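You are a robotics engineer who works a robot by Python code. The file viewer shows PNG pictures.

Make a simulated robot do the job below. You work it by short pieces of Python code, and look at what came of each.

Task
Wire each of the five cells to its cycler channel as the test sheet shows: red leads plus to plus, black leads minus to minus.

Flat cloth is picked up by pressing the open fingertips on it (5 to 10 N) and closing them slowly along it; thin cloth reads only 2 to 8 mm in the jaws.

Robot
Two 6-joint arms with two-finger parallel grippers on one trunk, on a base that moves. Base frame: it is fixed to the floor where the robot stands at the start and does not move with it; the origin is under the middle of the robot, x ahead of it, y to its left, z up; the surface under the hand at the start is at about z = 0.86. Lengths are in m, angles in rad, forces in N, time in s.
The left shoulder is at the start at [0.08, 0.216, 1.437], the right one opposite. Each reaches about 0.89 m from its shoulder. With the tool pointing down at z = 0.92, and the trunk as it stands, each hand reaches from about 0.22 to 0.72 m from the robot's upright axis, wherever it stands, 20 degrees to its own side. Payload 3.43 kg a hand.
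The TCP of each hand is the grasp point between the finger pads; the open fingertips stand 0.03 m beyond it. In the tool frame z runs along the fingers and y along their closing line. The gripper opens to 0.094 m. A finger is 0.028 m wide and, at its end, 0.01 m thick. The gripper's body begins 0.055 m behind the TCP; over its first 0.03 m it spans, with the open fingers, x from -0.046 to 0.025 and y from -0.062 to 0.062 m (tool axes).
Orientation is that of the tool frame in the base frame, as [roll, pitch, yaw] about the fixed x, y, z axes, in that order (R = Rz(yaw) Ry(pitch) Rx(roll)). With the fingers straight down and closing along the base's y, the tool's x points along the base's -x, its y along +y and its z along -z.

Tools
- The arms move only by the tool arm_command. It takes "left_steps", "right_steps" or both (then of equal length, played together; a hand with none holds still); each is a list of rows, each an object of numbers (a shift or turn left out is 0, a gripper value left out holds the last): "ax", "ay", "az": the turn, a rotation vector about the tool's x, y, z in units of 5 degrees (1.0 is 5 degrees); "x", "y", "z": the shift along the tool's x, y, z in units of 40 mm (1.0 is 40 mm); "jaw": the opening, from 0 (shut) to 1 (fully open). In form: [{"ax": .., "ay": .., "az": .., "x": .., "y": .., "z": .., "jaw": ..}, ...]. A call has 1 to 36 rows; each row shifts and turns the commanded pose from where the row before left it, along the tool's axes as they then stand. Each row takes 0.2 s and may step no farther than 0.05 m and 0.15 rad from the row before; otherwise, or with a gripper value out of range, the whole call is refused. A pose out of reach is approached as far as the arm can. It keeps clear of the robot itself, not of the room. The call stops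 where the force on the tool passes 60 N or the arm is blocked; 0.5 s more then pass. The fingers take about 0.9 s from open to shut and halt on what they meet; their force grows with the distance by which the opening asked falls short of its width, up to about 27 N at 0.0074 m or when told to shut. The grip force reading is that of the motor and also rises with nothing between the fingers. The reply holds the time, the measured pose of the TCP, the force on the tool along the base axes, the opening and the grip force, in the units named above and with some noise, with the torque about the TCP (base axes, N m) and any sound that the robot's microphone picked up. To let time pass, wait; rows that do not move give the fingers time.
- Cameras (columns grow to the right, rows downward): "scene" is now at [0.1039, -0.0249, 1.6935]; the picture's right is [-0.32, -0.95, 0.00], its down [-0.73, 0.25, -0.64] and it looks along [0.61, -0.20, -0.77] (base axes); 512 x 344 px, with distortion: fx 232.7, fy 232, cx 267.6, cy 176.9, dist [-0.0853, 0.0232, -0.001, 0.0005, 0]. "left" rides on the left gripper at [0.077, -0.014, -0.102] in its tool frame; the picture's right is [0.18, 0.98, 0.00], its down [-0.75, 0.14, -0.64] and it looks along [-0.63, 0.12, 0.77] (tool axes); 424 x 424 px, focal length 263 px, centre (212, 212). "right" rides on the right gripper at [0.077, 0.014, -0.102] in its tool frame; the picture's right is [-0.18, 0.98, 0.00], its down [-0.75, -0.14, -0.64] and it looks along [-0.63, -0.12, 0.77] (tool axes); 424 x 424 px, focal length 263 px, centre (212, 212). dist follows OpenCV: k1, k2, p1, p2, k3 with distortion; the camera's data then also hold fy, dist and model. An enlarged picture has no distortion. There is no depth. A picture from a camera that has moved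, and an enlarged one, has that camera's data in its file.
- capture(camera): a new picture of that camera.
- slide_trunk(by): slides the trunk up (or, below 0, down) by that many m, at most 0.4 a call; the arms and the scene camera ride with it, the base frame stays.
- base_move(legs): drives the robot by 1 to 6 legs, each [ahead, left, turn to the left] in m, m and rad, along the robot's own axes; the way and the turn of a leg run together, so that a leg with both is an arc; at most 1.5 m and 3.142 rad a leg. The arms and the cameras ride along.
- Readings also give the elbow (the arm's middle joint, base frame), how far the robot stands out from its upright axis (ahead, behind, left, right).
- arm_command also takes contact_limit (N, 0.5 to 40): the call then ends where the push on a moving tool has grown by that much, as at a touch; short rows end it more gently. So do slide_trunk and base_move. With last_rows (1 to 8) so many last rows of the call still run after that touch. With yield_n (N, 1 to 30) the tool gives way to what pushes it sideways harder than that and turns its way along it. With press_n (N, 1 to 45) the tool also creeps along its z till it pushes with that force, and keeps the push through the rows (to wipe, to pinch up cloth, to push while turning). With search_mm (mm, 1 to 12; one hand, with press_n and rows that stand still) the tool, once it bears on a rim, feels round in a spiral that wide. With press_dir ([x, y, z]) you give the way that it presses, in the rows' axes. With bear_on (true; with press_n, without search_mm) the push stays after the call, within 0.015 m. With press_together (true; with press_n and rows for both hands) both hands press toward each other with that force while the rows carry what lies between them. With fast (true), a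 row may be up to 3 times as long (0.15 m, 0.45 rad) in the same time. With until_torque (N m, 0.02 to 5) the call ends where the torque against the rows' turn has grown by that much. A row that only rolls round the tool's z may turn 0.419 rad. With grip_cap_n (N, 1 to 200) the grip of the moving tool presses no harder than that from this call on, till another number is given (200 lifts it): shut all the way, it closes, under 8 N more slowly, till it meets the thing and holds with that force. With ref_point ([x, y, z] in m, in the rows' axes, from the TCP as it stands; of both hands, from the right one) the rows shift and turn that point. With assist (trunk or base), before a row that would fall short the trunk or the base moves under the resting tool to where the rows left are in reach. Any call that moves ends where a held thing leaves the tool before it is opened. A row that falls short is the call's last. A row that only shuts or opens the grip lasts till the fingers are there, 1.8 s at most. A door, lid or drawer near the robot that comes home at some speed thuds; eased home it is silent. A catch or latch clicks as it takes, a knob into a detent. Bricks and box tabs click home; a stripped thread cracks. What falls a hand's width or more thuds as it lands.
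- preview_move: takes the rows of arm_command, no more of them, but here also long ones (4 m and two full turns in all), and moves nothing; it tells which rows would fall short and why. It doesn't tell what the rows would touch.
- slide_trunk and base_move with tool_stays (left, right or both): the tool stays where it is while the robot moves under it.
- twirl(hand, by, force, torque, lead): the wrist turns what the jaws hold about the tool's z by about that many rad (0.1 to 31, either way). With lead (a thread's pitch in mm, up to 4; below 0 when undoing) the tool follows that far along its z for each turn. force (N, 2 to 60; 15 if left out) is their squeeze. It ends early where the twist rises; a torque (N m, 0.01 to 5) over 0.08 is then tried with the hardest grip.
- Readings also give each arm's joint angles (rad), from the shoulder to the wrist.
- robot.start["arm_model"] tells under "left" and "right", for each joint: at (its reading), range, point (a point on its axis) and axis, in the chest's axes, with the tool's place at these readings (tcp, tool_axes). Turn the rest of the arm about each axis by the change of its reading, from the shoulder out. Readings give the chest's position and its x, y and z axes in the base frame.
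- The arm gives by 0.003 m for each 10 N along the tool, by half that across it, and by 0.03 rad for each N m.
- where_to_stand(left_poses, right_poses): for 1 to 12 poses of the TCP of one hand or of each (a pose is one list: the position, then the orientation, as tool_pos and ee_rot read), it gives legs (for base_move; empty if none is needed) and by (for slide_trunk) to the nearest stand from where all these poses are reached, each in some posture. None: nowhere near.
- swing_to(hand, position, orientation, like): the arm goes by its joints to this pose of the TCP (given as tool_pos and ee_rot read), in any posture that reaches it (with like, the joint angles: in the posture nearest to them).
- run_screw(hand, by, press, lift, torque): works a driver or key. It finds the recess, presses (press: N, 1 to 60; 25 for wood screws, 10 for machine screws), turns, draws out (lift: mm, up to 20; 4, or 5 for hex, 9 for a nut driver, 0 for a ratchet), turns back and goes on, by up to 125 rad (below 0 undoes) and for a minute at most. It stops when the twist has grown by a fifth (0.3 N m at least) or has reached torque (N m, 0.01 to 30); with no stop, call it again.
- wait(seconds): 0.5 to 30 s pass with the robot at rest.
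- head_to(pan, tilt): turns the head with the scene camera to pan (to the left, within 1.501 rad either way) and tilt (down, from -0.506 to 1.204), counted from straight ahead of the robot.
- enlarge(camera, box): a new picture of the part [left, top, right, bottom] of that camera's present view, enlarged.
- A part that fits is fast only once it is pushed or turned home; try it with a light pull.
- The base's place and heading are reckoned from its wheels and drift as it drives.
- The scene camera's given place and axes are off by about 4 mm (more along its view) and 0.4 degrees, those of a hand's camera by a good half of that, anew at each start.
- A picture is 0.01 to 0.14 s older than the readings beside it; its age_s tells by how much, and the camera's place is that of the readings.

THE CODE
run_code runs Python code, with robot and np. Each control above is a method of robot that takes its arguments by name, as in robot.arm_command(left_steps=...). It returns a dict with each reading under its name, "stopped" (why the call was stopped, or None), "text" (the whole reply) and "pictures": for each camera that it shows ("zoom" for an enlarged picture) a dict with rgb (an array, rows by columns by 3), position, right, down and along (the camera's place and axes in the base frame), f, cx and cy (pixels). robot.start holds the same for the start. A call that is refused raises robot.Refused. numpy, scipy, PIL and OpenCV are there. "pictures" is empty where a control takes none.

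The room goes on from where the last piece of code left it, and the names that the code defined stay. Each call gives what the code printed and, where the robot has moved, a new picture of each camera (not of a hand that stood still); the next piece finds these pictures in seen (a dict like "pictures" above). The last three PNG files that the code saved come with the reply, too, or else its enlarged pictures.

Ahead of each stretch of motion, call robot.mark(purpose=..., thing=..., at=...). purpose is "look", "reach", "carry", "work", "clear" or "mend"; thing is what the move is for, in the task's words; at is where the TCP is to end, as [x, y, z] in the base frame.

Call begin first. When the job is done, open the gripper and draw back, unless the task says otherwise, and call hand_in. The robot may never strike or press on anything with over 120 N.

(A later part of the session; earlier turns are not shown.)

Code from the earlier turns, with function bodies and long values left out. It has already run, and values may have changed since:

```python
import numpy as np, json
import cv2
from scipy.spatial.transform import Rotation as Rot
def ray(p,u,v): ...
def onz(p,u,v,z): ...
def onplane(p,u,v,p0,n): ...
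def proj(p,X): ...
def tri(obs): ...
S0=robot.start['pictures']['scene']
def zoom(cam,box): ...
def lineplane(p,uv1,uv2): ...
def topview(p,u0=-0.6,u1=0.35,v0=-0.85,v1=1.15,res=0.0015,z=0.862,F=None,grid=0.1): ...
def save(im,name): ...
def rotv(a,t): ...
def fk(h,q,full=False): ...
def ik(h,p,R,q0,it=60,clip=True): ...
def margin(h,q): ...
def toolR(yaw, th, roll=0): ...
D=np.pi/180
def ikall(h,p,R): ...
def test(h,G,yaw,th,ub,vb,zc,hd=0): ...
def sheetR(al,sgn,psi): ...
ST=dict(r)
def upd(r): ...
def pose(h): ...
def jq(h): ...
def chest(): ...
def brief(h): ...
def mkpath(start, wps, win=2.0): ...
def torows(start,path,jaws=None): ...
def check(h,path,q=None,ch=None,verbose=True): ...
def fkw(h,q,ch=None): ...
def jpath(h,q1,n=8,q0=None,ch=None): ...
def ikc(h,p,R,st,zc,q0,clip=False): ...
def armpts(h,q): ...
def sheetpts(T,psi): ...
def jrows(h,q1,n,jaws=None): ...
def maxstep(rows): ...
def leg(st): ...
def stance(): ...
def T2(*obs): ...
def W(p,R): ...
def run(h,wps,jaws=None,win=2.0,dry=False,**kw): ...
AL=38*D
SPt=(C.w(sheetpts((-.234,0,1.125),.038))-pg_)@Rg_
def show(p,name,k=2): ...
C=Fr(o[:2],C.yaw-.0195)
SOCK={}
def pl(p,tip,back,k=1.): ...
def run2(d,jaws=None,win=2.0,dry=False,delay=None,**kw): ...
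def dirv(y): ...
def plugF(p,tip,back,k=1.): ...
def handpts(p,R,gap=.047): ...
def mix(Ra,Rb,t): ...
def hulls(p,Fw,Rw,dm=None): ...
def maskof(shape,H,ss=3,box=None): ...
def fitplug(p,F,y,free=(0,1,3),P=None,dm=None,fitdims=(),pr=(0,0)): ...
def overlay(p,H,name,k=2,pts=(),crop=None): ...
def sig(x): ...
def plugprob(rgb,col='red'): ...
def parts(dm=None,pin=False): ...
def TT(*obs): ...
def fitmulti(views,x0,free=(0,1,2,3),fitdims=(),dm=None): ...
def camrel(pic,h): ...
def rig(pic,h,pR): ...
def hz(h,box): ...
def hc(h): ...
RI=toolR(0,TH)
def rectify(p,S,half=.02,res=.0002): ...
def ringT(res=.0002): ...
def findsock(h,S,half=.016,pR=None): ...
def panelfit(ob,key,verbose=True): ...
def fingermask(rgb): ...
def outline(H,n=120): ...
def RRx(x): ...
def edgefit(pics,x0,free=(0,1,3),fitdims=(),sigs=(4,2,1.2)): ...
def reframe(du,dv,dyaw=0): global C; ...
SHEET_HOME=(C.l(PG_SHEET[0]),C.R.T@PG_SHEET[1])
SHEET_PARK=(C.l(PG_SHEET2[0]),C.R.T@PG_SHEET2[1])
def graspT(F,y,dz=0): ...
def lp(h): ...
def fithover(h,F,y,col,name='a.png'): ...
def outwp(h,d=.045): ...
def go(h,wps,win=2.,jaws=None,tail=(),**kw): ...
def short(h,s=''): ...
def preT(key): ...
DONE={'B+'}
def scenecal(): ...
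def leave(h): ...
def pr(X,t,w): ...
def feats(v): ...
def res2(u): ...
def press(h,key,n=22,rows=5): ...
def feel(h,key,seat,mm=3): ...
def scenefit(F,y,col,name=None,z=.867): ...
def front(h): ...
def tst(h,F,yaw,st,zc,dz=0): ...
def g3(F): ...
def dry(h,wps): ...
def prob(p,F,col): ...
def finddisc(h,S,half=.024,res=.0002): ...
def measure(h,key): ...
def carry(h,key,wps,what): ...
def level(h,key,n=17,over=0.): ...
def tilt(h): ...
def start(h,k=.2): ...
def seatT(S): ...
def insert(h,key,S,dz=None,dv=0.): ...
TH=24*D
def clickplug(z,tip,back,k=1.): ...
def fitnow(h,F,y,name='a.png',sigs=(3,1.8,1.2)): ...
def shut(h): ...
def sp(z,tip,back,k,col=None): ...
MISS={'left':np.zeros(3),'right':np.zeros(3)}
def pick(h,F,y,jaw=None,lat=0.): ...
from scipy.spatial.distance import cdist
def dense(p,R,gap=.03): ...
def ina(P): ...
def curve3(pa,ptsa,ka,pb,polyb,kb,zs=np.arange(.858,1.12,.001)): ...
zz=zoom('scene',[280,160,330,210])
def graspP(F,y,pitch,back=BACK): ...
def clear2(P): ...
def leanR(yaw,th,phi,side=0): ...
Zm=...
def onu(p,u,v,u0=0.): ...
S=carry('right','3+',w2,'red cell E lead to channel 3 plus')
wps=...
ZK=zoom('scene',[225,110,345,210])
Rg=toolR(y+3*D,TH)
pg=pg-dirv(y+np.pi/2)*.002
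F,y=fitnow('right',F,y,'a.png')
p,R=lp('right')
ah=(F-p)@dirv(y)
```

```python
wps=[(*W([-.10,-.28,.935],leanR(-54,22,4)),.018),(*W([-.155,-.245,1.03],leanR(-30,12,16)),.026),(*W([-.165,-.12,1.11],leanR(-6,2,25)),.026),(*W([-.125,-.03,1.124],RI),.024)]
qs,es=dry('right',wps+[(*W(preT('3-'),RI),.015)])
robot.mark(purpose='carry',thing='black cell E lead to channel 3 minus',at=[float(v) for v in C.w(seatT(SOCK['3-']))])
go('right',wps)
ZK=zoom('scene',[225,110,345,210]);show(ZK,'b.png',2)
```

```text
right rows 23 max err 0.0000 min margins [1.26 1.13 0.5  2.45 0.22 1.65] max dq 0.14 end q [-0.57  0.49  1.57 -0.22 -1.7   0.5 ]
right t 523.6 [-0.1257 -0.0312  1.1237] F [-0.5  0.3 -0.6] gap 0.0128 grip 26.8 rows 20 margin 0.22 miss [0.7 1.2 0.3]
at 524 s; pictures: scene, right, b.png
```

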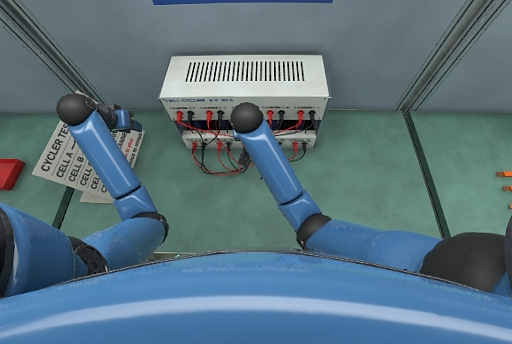

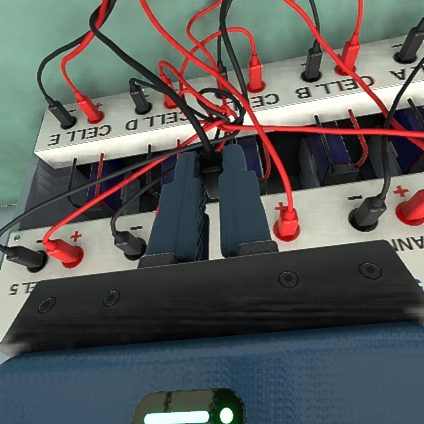

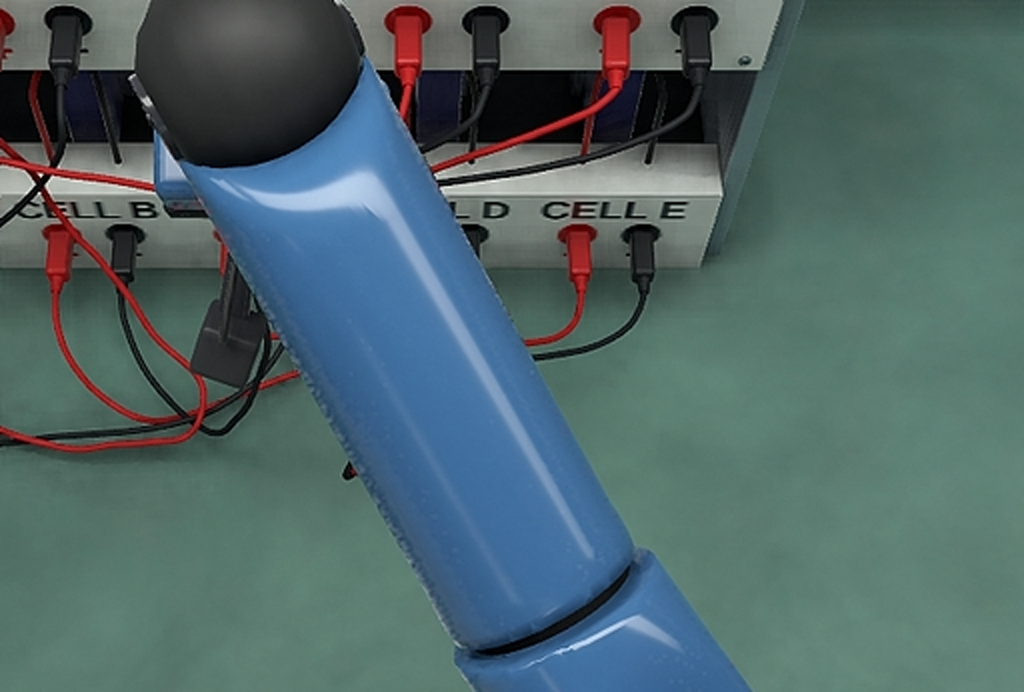

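```python
S=carry('right','3-',[(*W(preT('3-')+[-.018,-.001,-.002],RI),.015)],'black cell E lead to channel 3 minus');print(S)
z=hz('right',[112,80,312,280]);show(z,'b.png',2)
```

```text
right t 525.2 [-0.0676 -0.0193  1.1241] F [ 0.3 -0.2 -0.1] gap 0.0128 grip 27.2 rows 6 margin 0.22 miss [ 0.1 -0.7  0.3]
{'2-': [-0.6, -1.3, 0.49], '3+': [-0.6, -1.7, 0.39], '3-': [-1.2, -1.7, 0.25], '4+': [-1.4, -2.2, 0.66], '4-': [-2.1, -2.4, 0.53]}
panel 3- ['2-', '3+', '3-', '4+', '4-'] socket [-0.0012 -0.0208  1.0968] off [-0.0012 -0.0008 -0.0012] yaw -0.0056 roll 0.0021 rms mm 0.08
[-0.0012 -0.0208  1.0968]
at 525 s; pictures: scene, right, a.png, b.png
```

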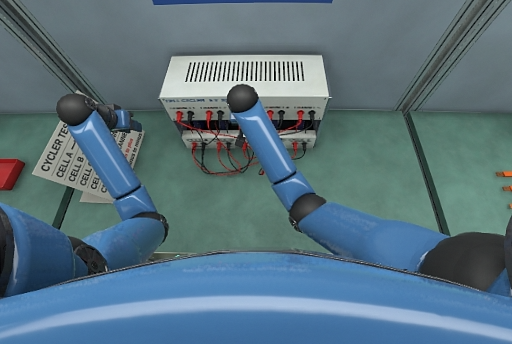

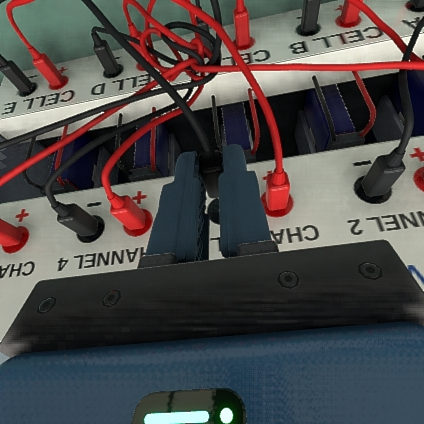

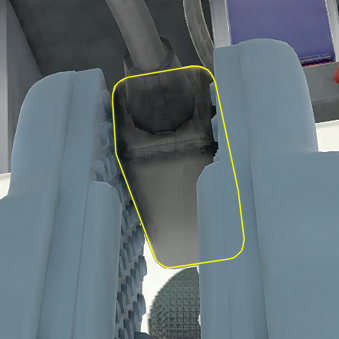

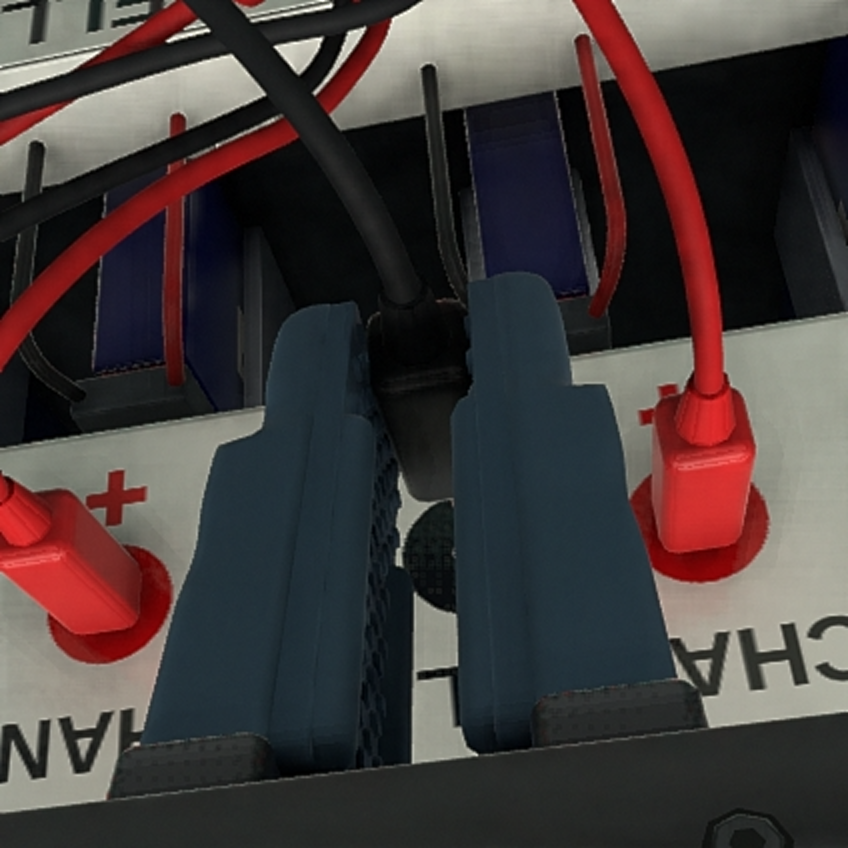

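```python
ok=insert('right','3-',S,dz=-.0005)
print(sorted(DONE),len(DONE))
print(SHEET_PARK,SHEET_HOME);print(np.round(SPt,3).shape,np.round(SPt.min(0),3),np.round(SPt.max(0),3))
```

```text
lined up, mm [-21.4   0.1   0.5]
right t 528.2 [-0.0331 -0.0218  1.1229] F [-4.9  0.1 -0.9] gap 0.0128 grip 26.7 vs seat mm [-0.4 -0.9  0.2] tilt [-0.013  0.014  0.006]
   > heard: snap
   > stopped in row 7 (right hand): the force on the tool changed by as much as was asked; the commanded pose now lies on the row's line, as far along as the tool got
SNAP
['1+', '1-', '2+', '2-', '3+', '3-', '4+', '4-', '5+', '5-', 'A+', 'A-', 'B+', 'B-', 'C+', 'C-', 'D+', 'D-', 'E+', 'E-'] 20
(array([-0.0897,  0.6576,  1.1265]), array([[-0.7918,  0.0015,  0.6107],
       [-0.3088,  0.8618, -0.4025],
       [-0.5269, -0.5073, -0.6819]])) (array([-0.2239,  0.0112,  1.1276]), array([[-0.3536,  0.8653, -0.3553],
       [ 0.7682,  0.0519, -0.6381],
       [-0.5337, -0.4986, -0.683 ]]))
(304, 3) [-0.145  0.    -0.103] [0.321 0.001 0.352]
at 528 s; pictures: scene, right, a.png
```

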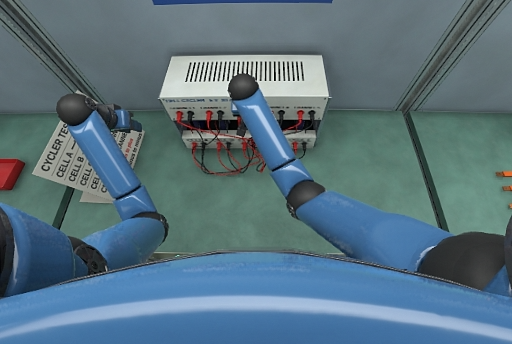

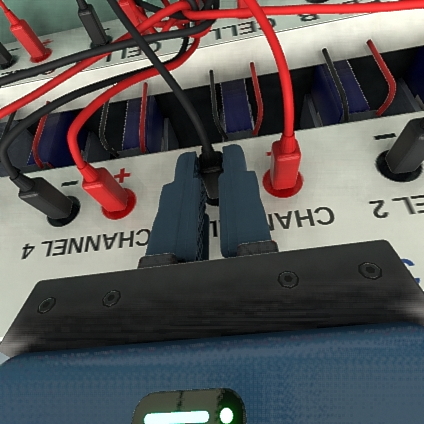

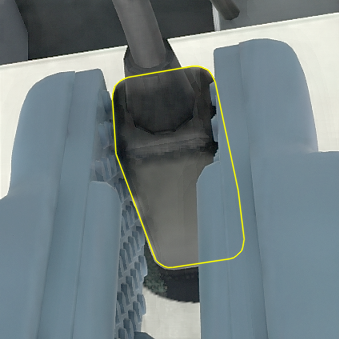

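```python
robot.mark(purpose='clear',thing='black plug in channel 3 minus',at=[float(v) for v in C.w([-.24,-.52,1.07])])
leave('right')
wps=[outwp('right',.045),(*W([-.13,-.14,1.165],leanR(0,0,28)),.035),(*W([-.24,-.52,1.07],leanR(0,0,27)),.042)]
go('right',wps)
Zall=zoom('scene',[170,95,330,202]);show(Zall,'a.png',2)
Zl_=zoom('scene',[170,100,255,185]);show(Zl_,'b.png',2)
Zr_=zoom('scene',[240,100,325,185]);show(Zr_,'c.png',2)
```

```text
right t 529.8 [-0.0325 -0.0225  1.1207] F [-0.3  0.5  0.7] gap 0.0268 grip 0.0 
right t 534.2 [-0.2373 -0.5174  1.0671] F [0.1 0.8 0. ] gap 0.0268 grip 0.2 rows 19 margin 0.14 miss [-2.7 -2.6  2.9]
at 534 s; pictures: scene, right, a.png, b.png, c.png
```

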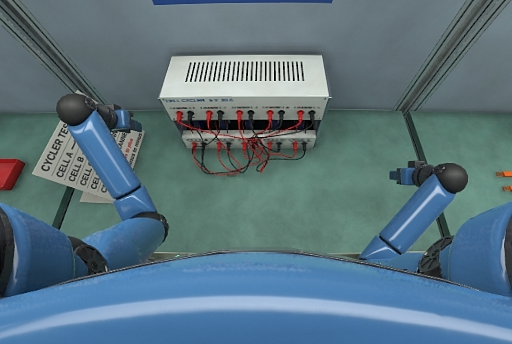

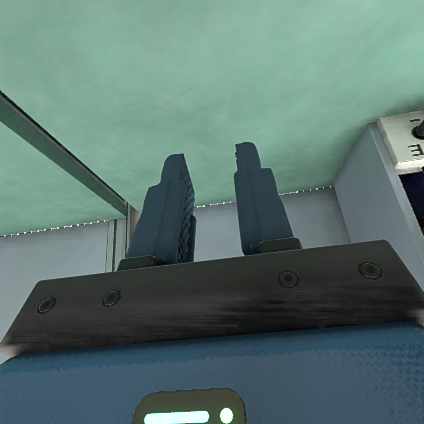

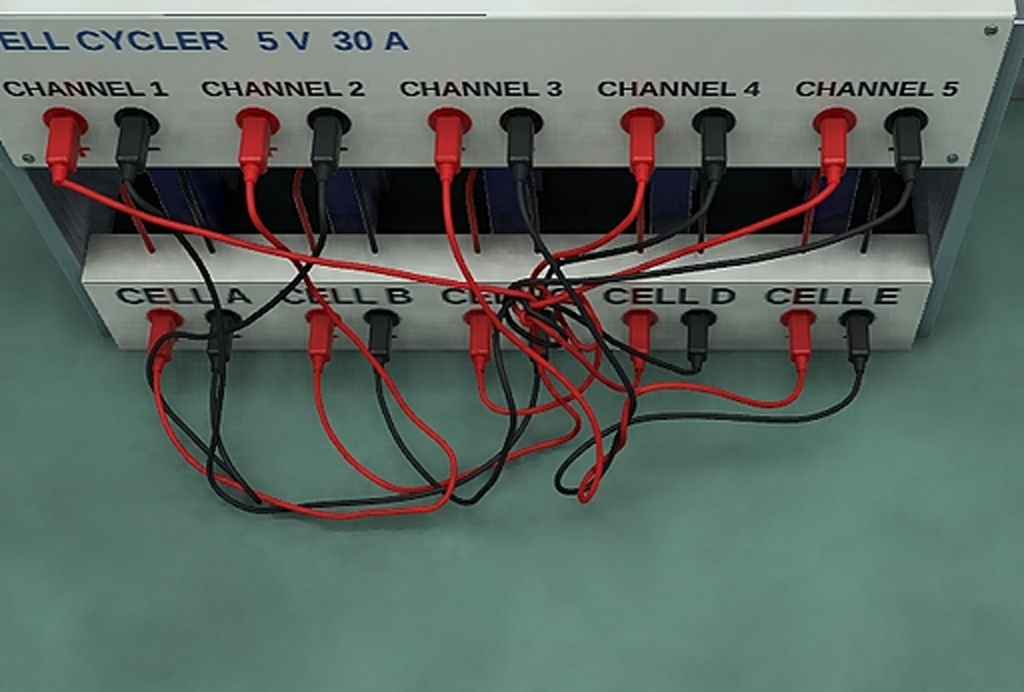

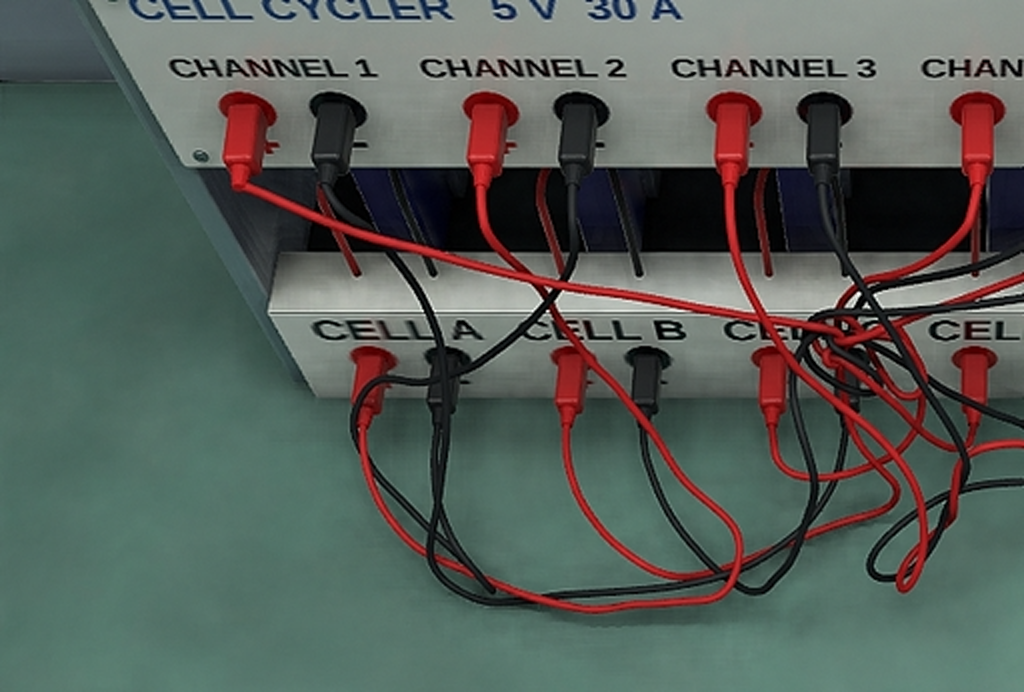

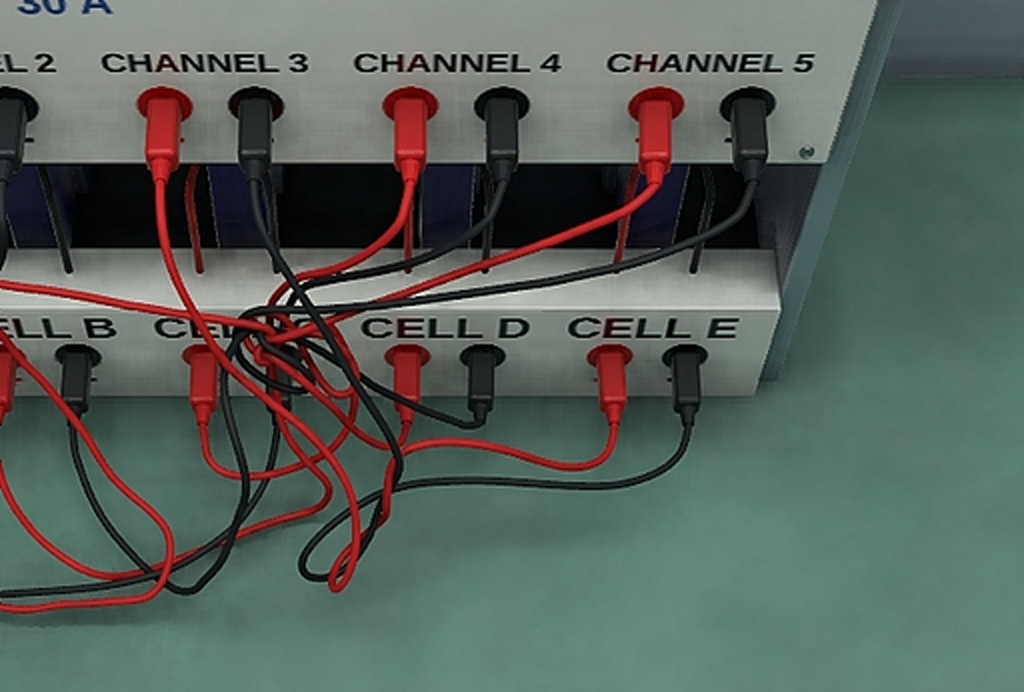

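```python
def crop(p,box,k,g=.6):
    a=p['rgb'][box[1]:box[3],box[0]:box[2]];a=(255*(a/255.)**g).astype(np.uint8);return cv2.resize(a,None,fx=k,fy=k,interpolation=cv2.INTER_LANCZOS4)
save(crop(Zm,[235,60,345,200],6),'a.png')
save(crop(zz,[0,0,190,150],5),'b.png')
zk=zoom('scene',[240,128,272,152]);save(crop(zk,[0,0,512,346],2),'c.png')
```

```text
at 534 s; pictures: a.png, b.png, c.png
```

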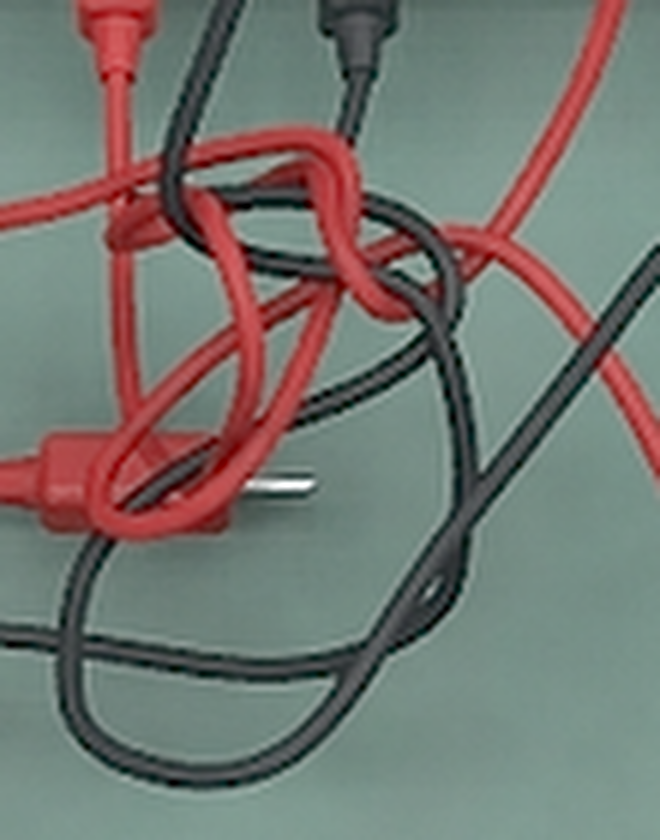

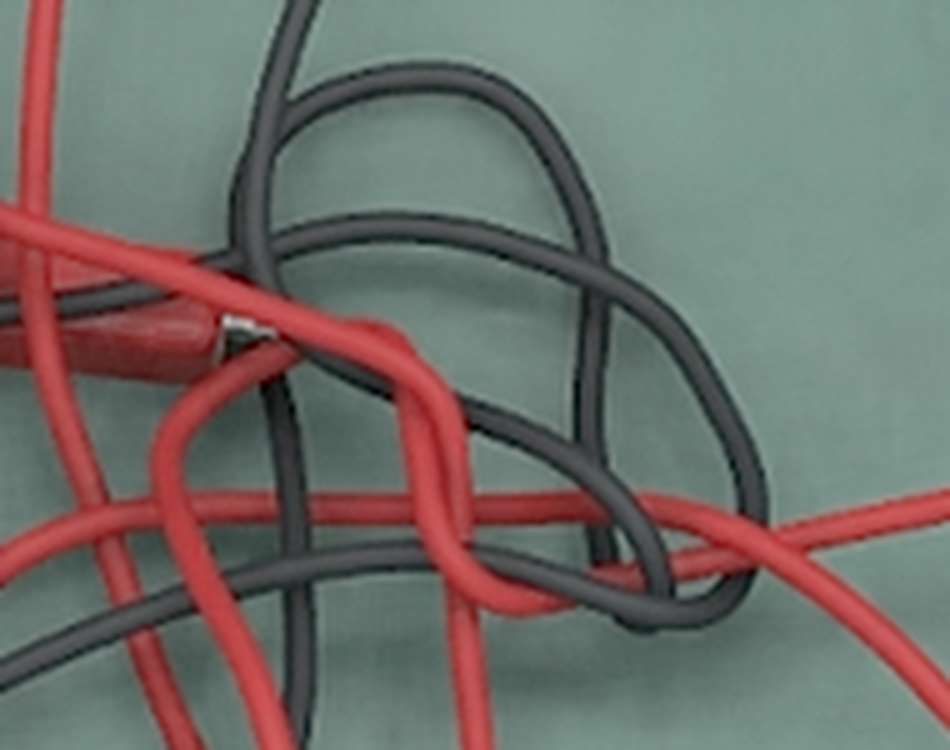

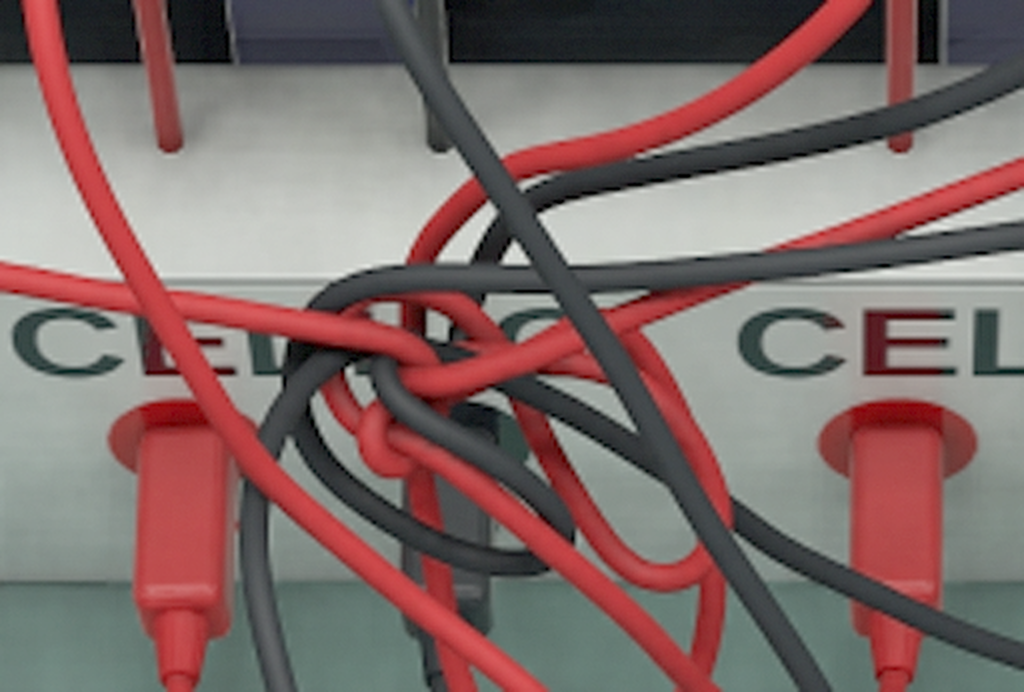

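```python
ph,Rh=SHEET_HOME;pp,Rp=SHEET_PARK
card=SPt@Rh.T+ph;print('card home',card.min(0),card.max(0))
low=card[card[:,2]<card[:,2].min()+.004];print(low.min(0),low.max(0),len(low))
back=Rot.from_euler('z',3*D).apply([1,0,0])
foot=np.vstack([low+back*t for t in np.linspace(.02,.205,8)]);foot[:,2]=.861
SP2=np.vstack([SPt,(foot-ph)@Rh])
park=SP2@Rp.T+pp;print('park',park.min(0),park.max(0))
c=robot.capture(camera='scene')['pictures']['scene']
big=zoom('scene',[20,70,340,270])
im=topview(big,u0=-.48,u1=.14,v0=-.35,v1=.80,res=.0011,z=.864,grid=.1)
for P,col in((foot,(0,255,255)),(park[len(SPt):],(255,128,0))):
    for q in P: cv2.circle(im,(int((.80-q[1])/.0011),int((.14-q[0])/.0011)),1,col,-1)
save(im,'a.png')
im0=topview(S0,u0=-.48,u1=.14,v0=-.35,v1=.80,res=.0011,z=.864,grid=.1)
for q in foot: cv2.circle(im0,(int((.80-q[1])/.0011),int((.14-q[0])/.0011)),1,(0,255,255),-1)
save(im0,'b.png')
print(AL/D,[np.abs(sheetR(AL,1,a*D)-Rh).max().round(3) for a in(2,3,4)],[np.abs(sheetR(AL,1,a*D)-Rp).max().round(3) for a in(89,90,91)])
```

```text
card home [-0.3836 -0.1826  0.8652] [-0.2134  0.1814  1.125 ]
[-0.3836 -0.1826  0.8652] [-0.3631  0.1728  0.8652] 19
park [-0.2626  0.5035  0.8585] [0.0959 0.7109 1.1247]
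38.0 [np.float64(0.022), np.float64(0.007), np.float64(0.009)] [np.float64(0.015), np.float64(0.008), np.float64(0.019)]
at 534 s; pictures: a.png, b.png
```

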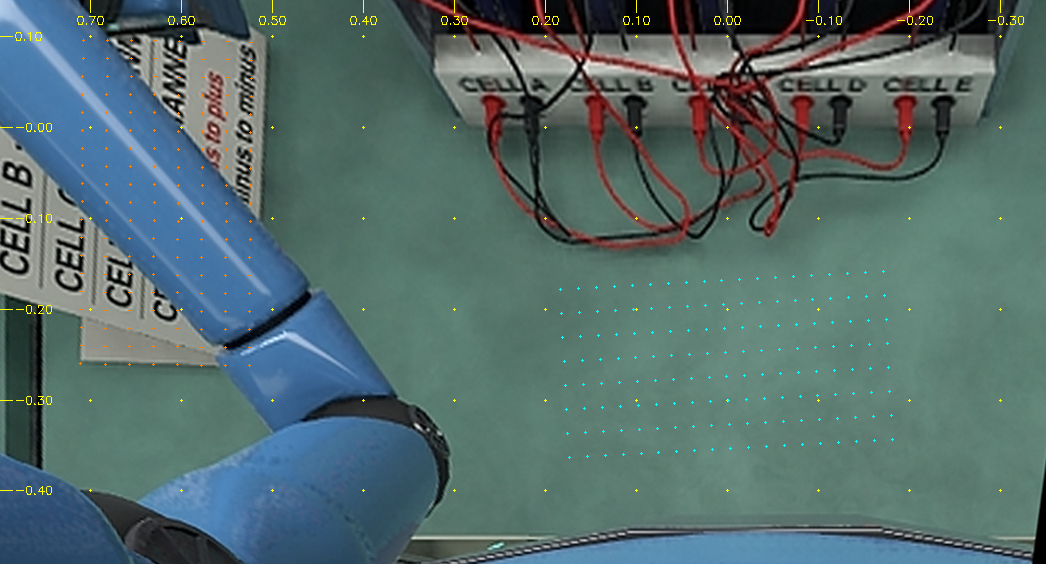

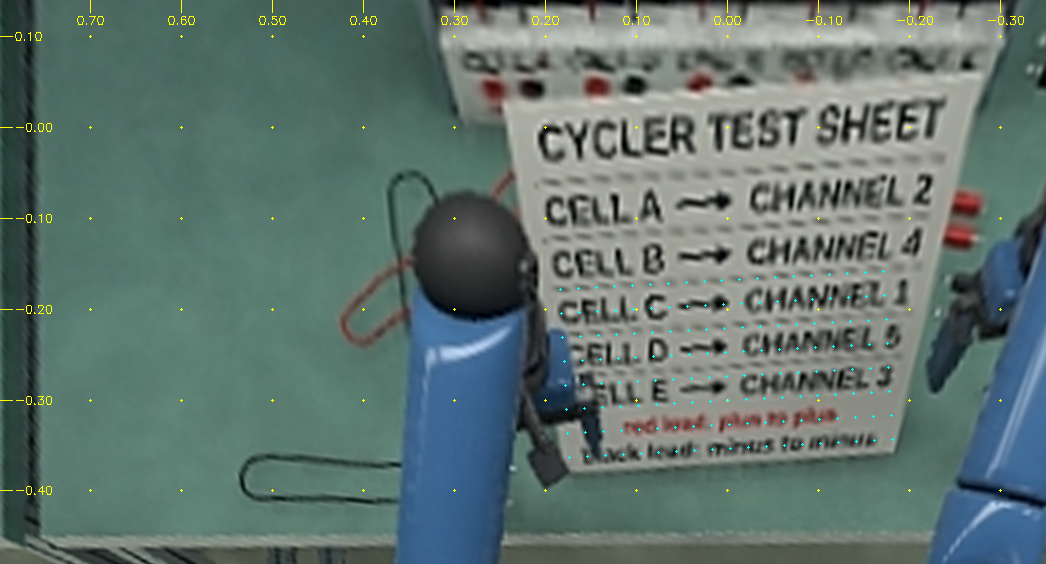

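```python
st=np.array([-.69,.13,0.]);zc=1.497
cp0,cR0=chest();off=C.l(cp0)-np.r_[stance()[:2],0];print(off)
cpw=C.w(np.r_[st[:2],0]+off);cRw=C.R.copy()
def boxd(P,lo,hi): return np.linalg.norm(np.maximum(0,np.maximum(np.array(lo)-P,P-np.array(hi))),axis=1).min()
OBS=[([0,-.29,.86],[.3,.29,1.18]),([-.085,-.25,1.0],[0,.25,1.11]),([-.125,-.24,.95],[0,.26,1.03]),([-.15,-.24,.86],[0,.26,.96])]
def clr(p,R):
    P=np.vstack([SP2@R.T+p,dense(p,R,.007)]);return min(boxd(P,*o) for o in OBS),P[:,0].min()
def ikm(p,R,q0):
    q,e=ik('left',cRw.T@(C.w(p)-cpw),cRw.T@C.R@R,q0);return (margin('left',q).min() if e<1e-3 else -1),q
s=ikall('left',cRw.T@(C.w(pp)-cpw),cRw.T@C.R@Rp);print([ (q.round(2),margin('left',q).min().round(2)) for q in s])
s2=ikall('left',cRw.T@(C.w(ph)-cpw),cRw.T@C.R@Rh);print([ (q.round(2),margin('left',q).min().round(2)) for q in s2])
print(jq('left'))
q0=max(s,key=lambda q:margin('left',q).min())
for psi in(90,75,60,45,30,15,3):
    R=sheetR(AL,1,psi*D);print('psi',psi)
    for u in(-.16,-.2,-.24,-.28):
        row=[]
        for v in(.6,.52,.44,.36,.28,.2,.1,.01):
            p=np.array([u,v,1.155]);m,q=ikm(p,R,q0);row.append('%5.2f/%.3f'%(m,clr(p,R)[0]))
        print('  ',u,' '.join(row))
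```

```text
[ 0.0009 -0.001   1.496 ]
[(array([ 0.79,  0.62,  1.2 ,  0.8 , -1.6 , -0.49]), np.float64(0.41))]
[(array([-0.42,  0.45,  1.49,  0.87, -1.89, -0.6 ]), np.float64(0.12))]
[ 0.518  0.344  1.955  0.236 -1.862 -0.323]
psi 90
   -0.16  0.23/0.159  0.27/0.079  0.33/0.000  0.42/0.000  0.38/0.000  0.40/0.000  0.50/0.000  0.67/0.000
   -0.2  0.16/0.160  0.21/0.080  0.28/0.015  0.31/0.000  0.27/0.000  0.28/0.000  0.39/0.000  0.56/0.000
   -0.24  0.10/0.168  0.15/0.096  0.24/0.029  0.21/0.000  0.16/0.000  0.18/0.000  0.29/0.000  0.47/0.000
   -0.28  0.03/0.185  0.08/0.109  0.19/0.029  0.11/0.000  0.06/0.000  0.08/0.000  0.20/0.000  0.39/0.000
psi 75
   -0.16  0.09/0.118  0.12/0.042  0.18/0.000  0.27/0.000  0.38/0.000  0.46/0.000  0.54/0.000  0.66/0.000
   -0.2  0.02/0.131  0.06/0.066  0.13/0.000  0.23/0.000  0.35/0.000  0.34/0.000  0.42/0.000  0.56/0.000
   -0.24 -1.00/0.146 -1.00/0.066  0.07/0.000  0.19/0.000  0.23/0.000  0.23/0.000  0.31/0.000  0.46/0.000
   -0.28 -1.00/0.146 -1.00/0.066  0.02/0.000  0.16/0.000  0.13/0.000  0.13/0.000  0.21/0.000  0.37/0.000
psi 60
   -0.16 -1.00/0.115 -1.00/0.037  0.04/0.000  0.12/0.000  0.23/0.000  0.34/0.000  0.48/0.000  0.59/0.000
   -0.2 -1.00/0.117 -1.00/0.037 -1.00/0.000  0.08/0.000  0.20/0.000  0.32/0.000  0.46/0.000  0.57/0.000
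   -0.24 -1.00/0.117 -1.00/0.037 -1.00/0.000  0.03/0.000  0.17/0.000  0.31/0.000  0.37/0.000  0.50/0.000
   -0.28 -1.00/0.125 -1.00/0.058 -1.00/0.021 -1.00/0.000  0.15/0.000  0.20/0.000  0.27/0.000  0.40/0.000
psi 45
   -0.16 -1.00/0.102 -1.00/0.022 -1.00/0.000 -1.00/0.000  0.08/0.000  0.20/0.000  0.35/0.000  0.48/0.000
   -0.2 -1.00/0.106 -1.00/0.034 -1.00/0.000 -1.00/0.000  0.04/0.000  0.17/0.000  0.33/0.000  0.46/0.000
   -0.24 -1.00/0.122 -1.00/0.062 -1.00/0.012 -1.00/0.000  0.01/0.000  0.15/0.000  0.32/0.000  0.45/0.000
   -0.28 -1.00/0.147 -1.00/0.091 -1.00/0.035 -1.00/0.000 -1.00/0.000  0.14/0.000  0.32/0.000  0.45/0.000
psi 30
   -0.16 -1.00/0.115 -1.00/0.045 -1.00/0.000 -1.00/0.000 -1.00/0.000  0.05/0.000  0.21/0.000  0.35/0.000
   -0.2 -1.00/0.134 -1.00/0.065 -1.00/0.002 -1.00/0.000 -1.00/0.000  0.02/0.000  0.18/0.000  0.33/0.000
   -0.24 -1.00/0.154 -1.00/0.084 -1.00/0.019 -1.00/0.000 -1.00/0.000  0.00/0.000  0.17/0.000  0.32/0.000
   -0.28 -1.00/0.174 -1.00/0.104 -1.00/0.035 -1.00/0.000 -1.00/0.000 -1.00/0.000  0.17/0.000  0.32/0.000
psi 15
   -0.16 -1.00/0.145 -1.00/0.068 -1.00/0.000 -1.00/0.000 -1.00/0.000 -1.00/0.000  0.07/0.000  0.22/0.000
   -0.2 -1.00/0.156 -1.00/0.078 -1.00/0.001 -1.00/0.000 -1.00/0.000 -1.00/0.000  0.04/0.000  0.19/0.000
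   -0.24 -1.00/0.166 -1.00/0.088 -1.00/0.014 -1.00/0.000 -1.00/0.000 -1.00/0.000  0.02/0.000  0.18/0.000
   -0.28 -1.00/0.176 -1.00/0.098 -1.00/0.033 -1.00/0.030 -1.00/0.030 -1.00/0.030  0.02/0.030  0.17/0.030
psi 3
   -0.16 -1.00/0.154 -1.00/0.074 -1.00/0.000 -1.00/0.000 -1.00/0.000 -1.00/0.000 -1.00/0.000  0.12/0.000
   -0.2 -1.00/0.156 -1.00/0.076 -1.00/0.000 -1.00/0.000 -1.00/0.000 -1.00/0.000 -1.00/0.000  0.08/0.000
   -0.24 -1.00/0.159 -1.00/0.081 -1.00/0.026 -1.00/0.026 -1.00/0.026 -1.00/0.026 -1.00/0.026  0.06/0.026
   -0.28 -1.00/0.170 -1.00/0.101 -1.00/0.066 -1.00/0.066 -1.00/0.066 -1.00/0.066 -1.00/0.066  0.06/0.066
at 534 s; pictures: none, as the robot has not moved
```

```python
st=np.array([-.745,.165,0.]);cpw=C.w(np.r_[st[:2],0]+off)
s=ikall('left',cRw.T@(C.w(pp)-cpw),cRw.T@C.R@Rp);q0=max(s,key=lambda q:margin('left',q).min());print(q0,margin('left',q0).round(2))
def evalpath(K,verbose=True):
    wps=[(*W([u,v,z_],sheetR(AL,1,a*D)),.024) for u,v,z_,a in K]
    path,_=mkpath(W(pp,Rp),wps);qs,es=check('left',path,q=q0,ch=(cpw,cRw),verbose=verbose)
    out=[]
    for (p,R),q in zip(path,qs):
        c_,um=clr(C.l(p),C.R.T@R);out.append([c_,um-st[0],margin('left',q).min(),margin('left',q)[2]])
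    return np.array(out),es.max()
K=[(-.095,.655,1.152,89.5),(-.20,.56,1.152,89),(-.27,.46,1.152,86),(-.315,.36,1.152,76),(-.335,.26,1.152,60),(-.325,.16,1.152,42),(-.295,.08,1.152,22),(-.258,.025,1.152,6),(-.24,.013,1.145,3)]
o,e=evalpath(K);print(e);print(o.round(3).T)
```

```text
[ 0.6756  0.683   1.091   0.773  -1.4883 -0.4424] [1.19 1.48 1.06 2.09 0.52 2.56]
left rows 35 max err 0.0000 min margins [1.19 1.   0.2  2.   0.15 2.37] max dq 0.15 end q [-0.44  0.61  1.28  0.86 -1.84 -0.63]
8.760677599737915e-06
[[0.213 0.209 0.198 0.182 0.166 0.15  0.134 0.118 0.102 0.089 0.082 0.064
  0.042 0.017 0.    0.    0.    0.003 0.    0.001 0.    0.    0.    0.
  0.003 0.007 0.011 0.014 0.018 0.023 0.027 0.03  0.031 0.029 0.026]
 [0.447 0.441 0.428 0.411 0.393 0.376 0.359 0.342 0.328 0.316 0.303 0.291
  0.279 0.271 0.266 0.255 0.241 0.228 0.217 0.207 0.197 0.19  0.187 0.187
  0.189 0.192 0.199 0.212 0.226 0.244 0.266 0.292 0.319 0.339 0.346]
 [0.504 0.466 0.421 0.386 0.355 0.328 0.305 0.285 0.271 0.26  0.253 0.249
  0.248 0.247 0.245 0.247 0.244 0.218 0.206 0.202 0.203 0.21  0.232 0.267
  0.263 0.258 0.246 0.228 0.21  0.192 0.175 0.159 0.155 0.162 0.168]
 [1.08  1.156 1.261 1.144 1.035 0.935 0.841 0.754 0.675 0.602 0.532 0.466
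  0.406 0.356 0.315 0.278 0.244 0.218 0.206 0.202 0.203 0.21  0.232 0.268
  0.309 0.358 0.423 0.506 0.6   0.705 0.827 0.967 1.121 1.243 1.242]]
at 534 s; pictures: none, as the robot has not moved
```

```python
OBS=[([0,-.29,.86],[.3,.29,1.18]),([-.08,-.25,1.0],[0,.25,1.11]),([-.10,-.24,.95],[0,.25,1.03]),([-.125,-.24,.86],[0,.25,.96]),([-.145,0,.86],[0,.22,.90]),([-.165,-.08,.86],[0,0,.98])]
best={}
for psi in(86,78,70,60,50,40,30,20,10):
    R=sheetR(AL,1,psi*D);rows_=[]
    for v in np.arange(.5,-.01,-.05):
        ok=[]
        for u in np.arange(-.24,-.39,-.01):
            p=np.array([u,v,1.158]);c_,um=clr(p,R)
            if c_>=.022:
                m,q=ikm(p,R,q0)
                if m>.08: ok.append((u,um-st[0],m))
                break
        rows_.append('%.2f:%s'%(v,'%.2f/%.3f/%.2f'%ok[0]) if ok else '')
    print(psi,' '.join(r for r in rows_ if r))
```

```text
86 0.50:-0.24/0.304/0.23 0.45:-0.24/0.304/0.28 0.40:-0.34/0.204/0.12 0.15:-0.37/0.174/0.10 0.10:-0.37/0.174/0.19 0.05:-0.37/0.174/0.30 0.00:-0.38/0.164/0.41
78 0.50:-0.24/0.307/0.15 0.45:-0.30/0.247/0.13 0.40:-0.32/0.227/0.19 0.35:-0.33/0.217/0.14 0.30:-0.34/0.207/0.09 0.15:-0.37/0.177/0.11 0.10:-0.37/0.177/0.19 0.05:-0.37/0.177/0.29 0.00:-0.38/0.167/0.39
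70 0.40:-0.30/0.233/0.12 0.35:-0.32/0.213/0.19 0.30:-0.34/0.193/0.13 0.15:-0.37/0.163/0.12 0.10:-0.37/0.163/0.19 0.05:-0.37/0.163/0.29 0.00:-0.39/0.143/0.36
60 0.35:-0.31/0.212/0.09 0.30:-0.34/0.182/0.17 0.25:-0.36/0.162/0.13 0.20:-0.36/0.162/0.14 0.15:-0.36/0.162/0.18 0.10:-0.36/0.162/0.24 0.05:-0.38/0.142/0.28 0.00:-0.38/0.142/0.39
50 0.25:-0.35/0.168/0.16 0.20:-0.35/0.168/0.23 0.15:-0.35/0.168/0.26 0.10:-0.35/0.168/0.31 0.05:-0.37/0.148/0.34 0.00:-0.37/0.148/0.44
40 0.20:-0.33/0.190/0.15 0.15:-0.33/0.190/0.24 0.10:-0.35/0.170/0.33 0.05:-0.35/0.170/0.40 0.00:-0.34/0.180/0.47
30 0.15:-0.33/0.199/0.13 0.10:-0.33/0.199/0.22 0.05:-0.33/0.199/0.30 0.00:-0.30/0.229/0.38
20 0.10:-0.31/0.235/0.12 0.05:-0.30/0.245/0.21 0.00:-0.28/0.265/0.30
10 0.05:-0.27/0.297/0.12 0.00:-0.26/0.307/0.22
at 534 s; pictures: none, as the robot has not moved
```

```python
K=[(-.095,.655,1.156,89.5),(-.19,.57,1.158,89),(-.255,.48,1.158,87),(-.315,.41,1.158,80),(-.34,.33,1.158,70),(-.355,.26,1.158,57),(-.355,.19,1.158,44),(-.342,.11,1.158,32),(-.312,.05,1.158,19),(-.266,.018,1.156,7),(-.24,.012,1.148,3)]
o,e=evalpath(K);print(e,o.min(0))
d_=st[:2]-stance()[:2];p,R=lp('left')
print([round(cdist(dense(p+np.r_[d_*t,0],R),park).min(),3) for t in(0,.5,.8,1.,1.05)])
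pr,Rr=lp('right');print(pr+np.r_[d_,0],boxd(dense(pr+np.r_[d_,0],Rr),[-.1,-.3,.86],[.3,.3,1.18]))
path,_=mkpath(W(pp,Rp),[(*W([u,v,z_],sheetR(AL,1,a*D)),.024) for u,v,z_,a in K])
A=dense(pr+np.r_[d_,0],Rr);print('sheet to right hand',min(cdist(A,SP2@(C.R.T@R_).T+C.l(p_)).min() for p_,R_ in path))
```

```text
left rows 37 max err 0.0000 min margins [1.19 0.97 0.15 2.   0.16 2.38] max dq 0.16 end q [-0.44  0.61  1.28  0.86 -1.84 -0.62]
8.633368067031828e-06 [0.0125 0.1625 0.1516 0.1516]
[np.float64(0.25), np.float64(0.148), np.float64(0.086), np.float64(0.046), np.float64(0.037)]
[-0.3278 -0.2789  1.0671] 0.2012977722261534
sheet to right hand 0.07512014489279666
at 534 s; pictures: none, as the robot has not moved
```

```python
robot.mark(purpose='reach',thing='test sheet',at=[float(v) for v in C.w(pp)])
upd(robot.base_move(legs=[leg(st)]));print(ST['stopped'],stance());short('left')
MISS['left']=np.zeros(3)
c=robot.capture(camera='scene')['pictures']['scene']
zs=zoom('scene',[60,60,340,248]);im=zs['rgb'].copy()
for q in proj(zs,C.w(park)): cv2.circle(im,(int(q[0]),int(q[1])),1,(255,128,0),-1)
for k,v in SOCK.items(): q=proj(zs,C.w(v))[0];cv2.circle(im,(int(q[0]),int(q[1])),2,(0,255,255),-1)
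save(cv2.resize(im,None,fx=2,fy=2,interpolation=cv2.INTER_CUBIC),'a.png')
```

```text
None [-0.7438  0.1636 -0.0068]
left t 536.6 [-0.1985  0.5829  1.1692] F [-0.1 -0.5 -0.4] gap 0.0282 grip 0.2
at 537 s; pictures: scene, right, left, a.png
```

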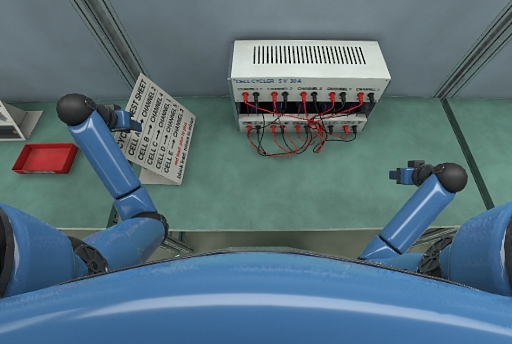

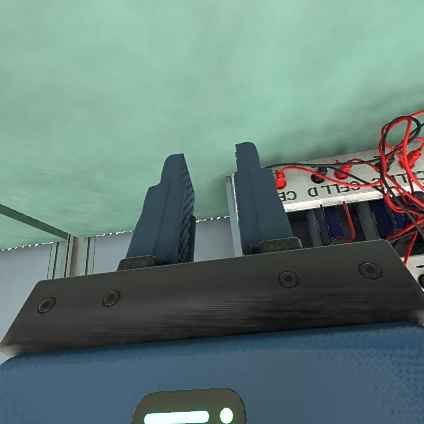

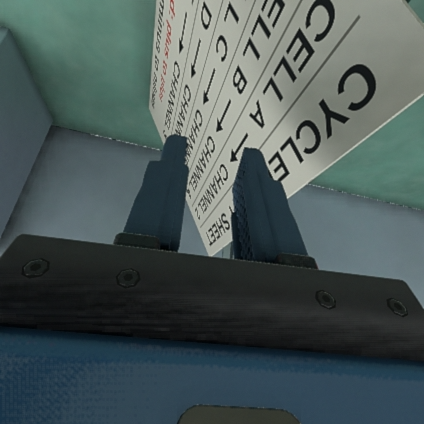

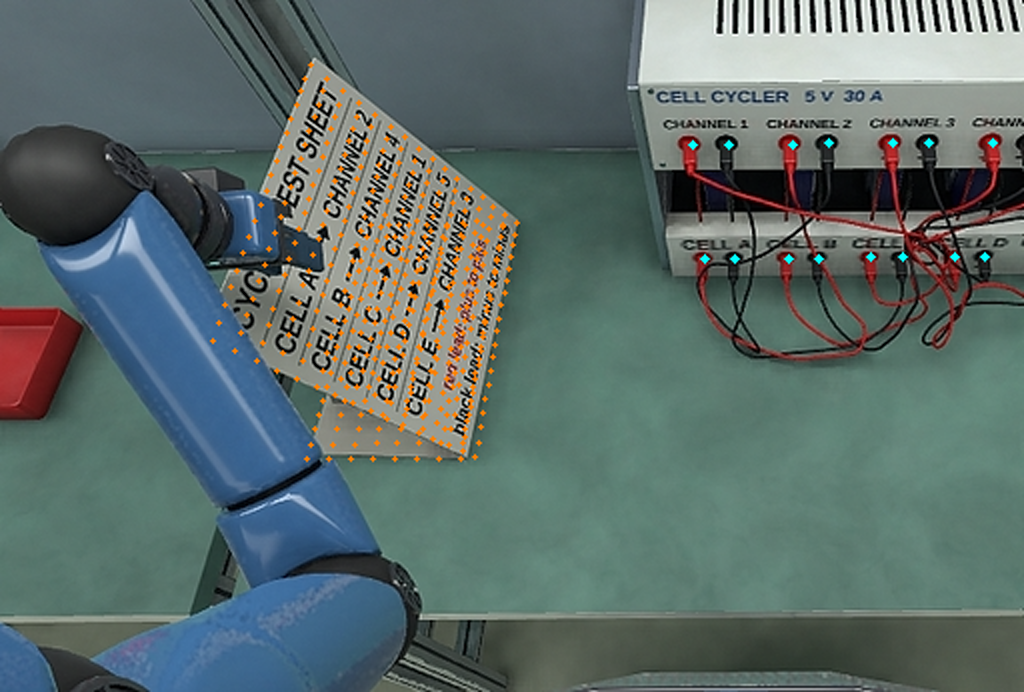

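```python
pre=pp-Rp[:,2]*.085
p,R=lp('left')
wps=[(*W([-.18,.64,1.19],mix(R,Rp,.55)),.02),(*W(pre,Rp),.018)]
path,_=mkpath(pose('left'),wps);check('left',path)
# dense card surface
c0=SPt@Rp.T+pp
from scipy.spatial import ConvexHull
xs=SPt[:,[0,2]];hull=ConvexHull(xs);g=np.array([[a,b] for a in np.arange(-.15,.33,.005) for b in np.arange(-.11,.36,.005)])
ins=(g@hull.equations[:,:2].T+hull.equations[:,2]<=.003).all(1);CD=np.c_[g[ins,0],np.zeros(ins.sum()),g[ins,1]]
cardp=CD@Rp.T+pp
print([round(cdist(dense(C.l(p_),C.R.T@R_,.047),cardp).min(),3) for p_,R_ in path])
```

```text
left rows 9 max err 0.0000 min margins [1.07 1.51 0.63 2.05 0.15 2.62] max dq 0.11 end q [ 0.8   0.66  1.32  0.81 -1.71 -0.38]
[np.float64(0.038), np.float64(0.031), np.float64(0.022), np.float64(0.019), np.float64(0.024), np.float64(0.029), np.float64(0.039), np.float64(0.046), np.float64(0.049)]
at 537 s; pictures: none, as the robot has not moved
```

```python
wps=[(*W([-.18,.635,1.198],mix(R,Rp,.5)),.02),(*W(pre,Rp),.018)]
go('left',wps,jaws={1:.5})
c=hc('left');im=c['rgb'].copy()
for q in proj(c,C.w(c0)):
    if 0<q[0]<424 and 0<q[1]<424: cv2.circle(im,(int(q[0]),int(q[1])),1,(255,128,0),-1)
save(cv2.resize(im,None,fx=2,fy=2,interpolation=cv2.INTER_CUBIC),'a.png')
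```

```text
left t 538.8 [-0.1431  0.6949  1.1865] F [ 0.2 -0.6  0.3] gap 0.047 grip 0.0 rows 9 margin 0.14 miss [ 1.4 -3.1 -2. ]
at 539 s; pictures: scene, left, a.png
```

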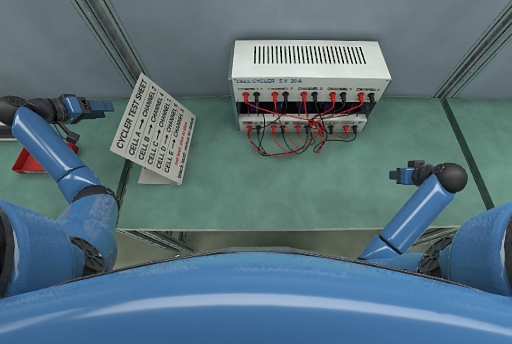

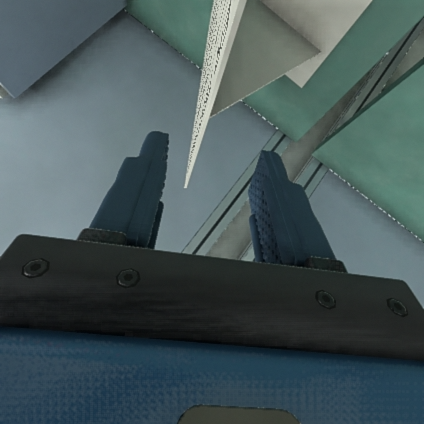

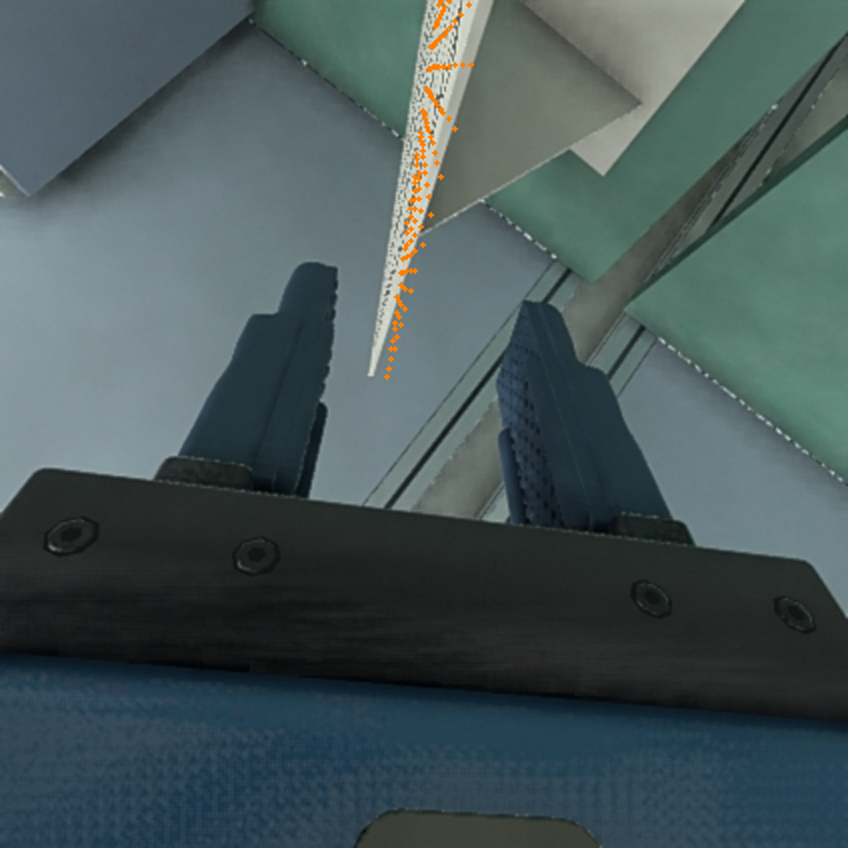

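```python
Rg=Rot.from_euler('z',-1.8*D).as_matrix()@Rp;pg=pp-Rp[:,1]*.0035
go('left',[(*W(pg-Rg[:,2]*.04,Rg),.016),(*W(pg,Rg),.012)],win=1.5)
c=hc('left');show(c,'a.png',2)
```

```text
left t 540.8 [-0.0898  0.6526  1.1278] F [-0.5  0.2  0. ] gap 0.047 grip 0.1 rows 8 margin 0.31 miss [0.  2.  0.5]
at 541 s; pictures: scene, left, a.png
```

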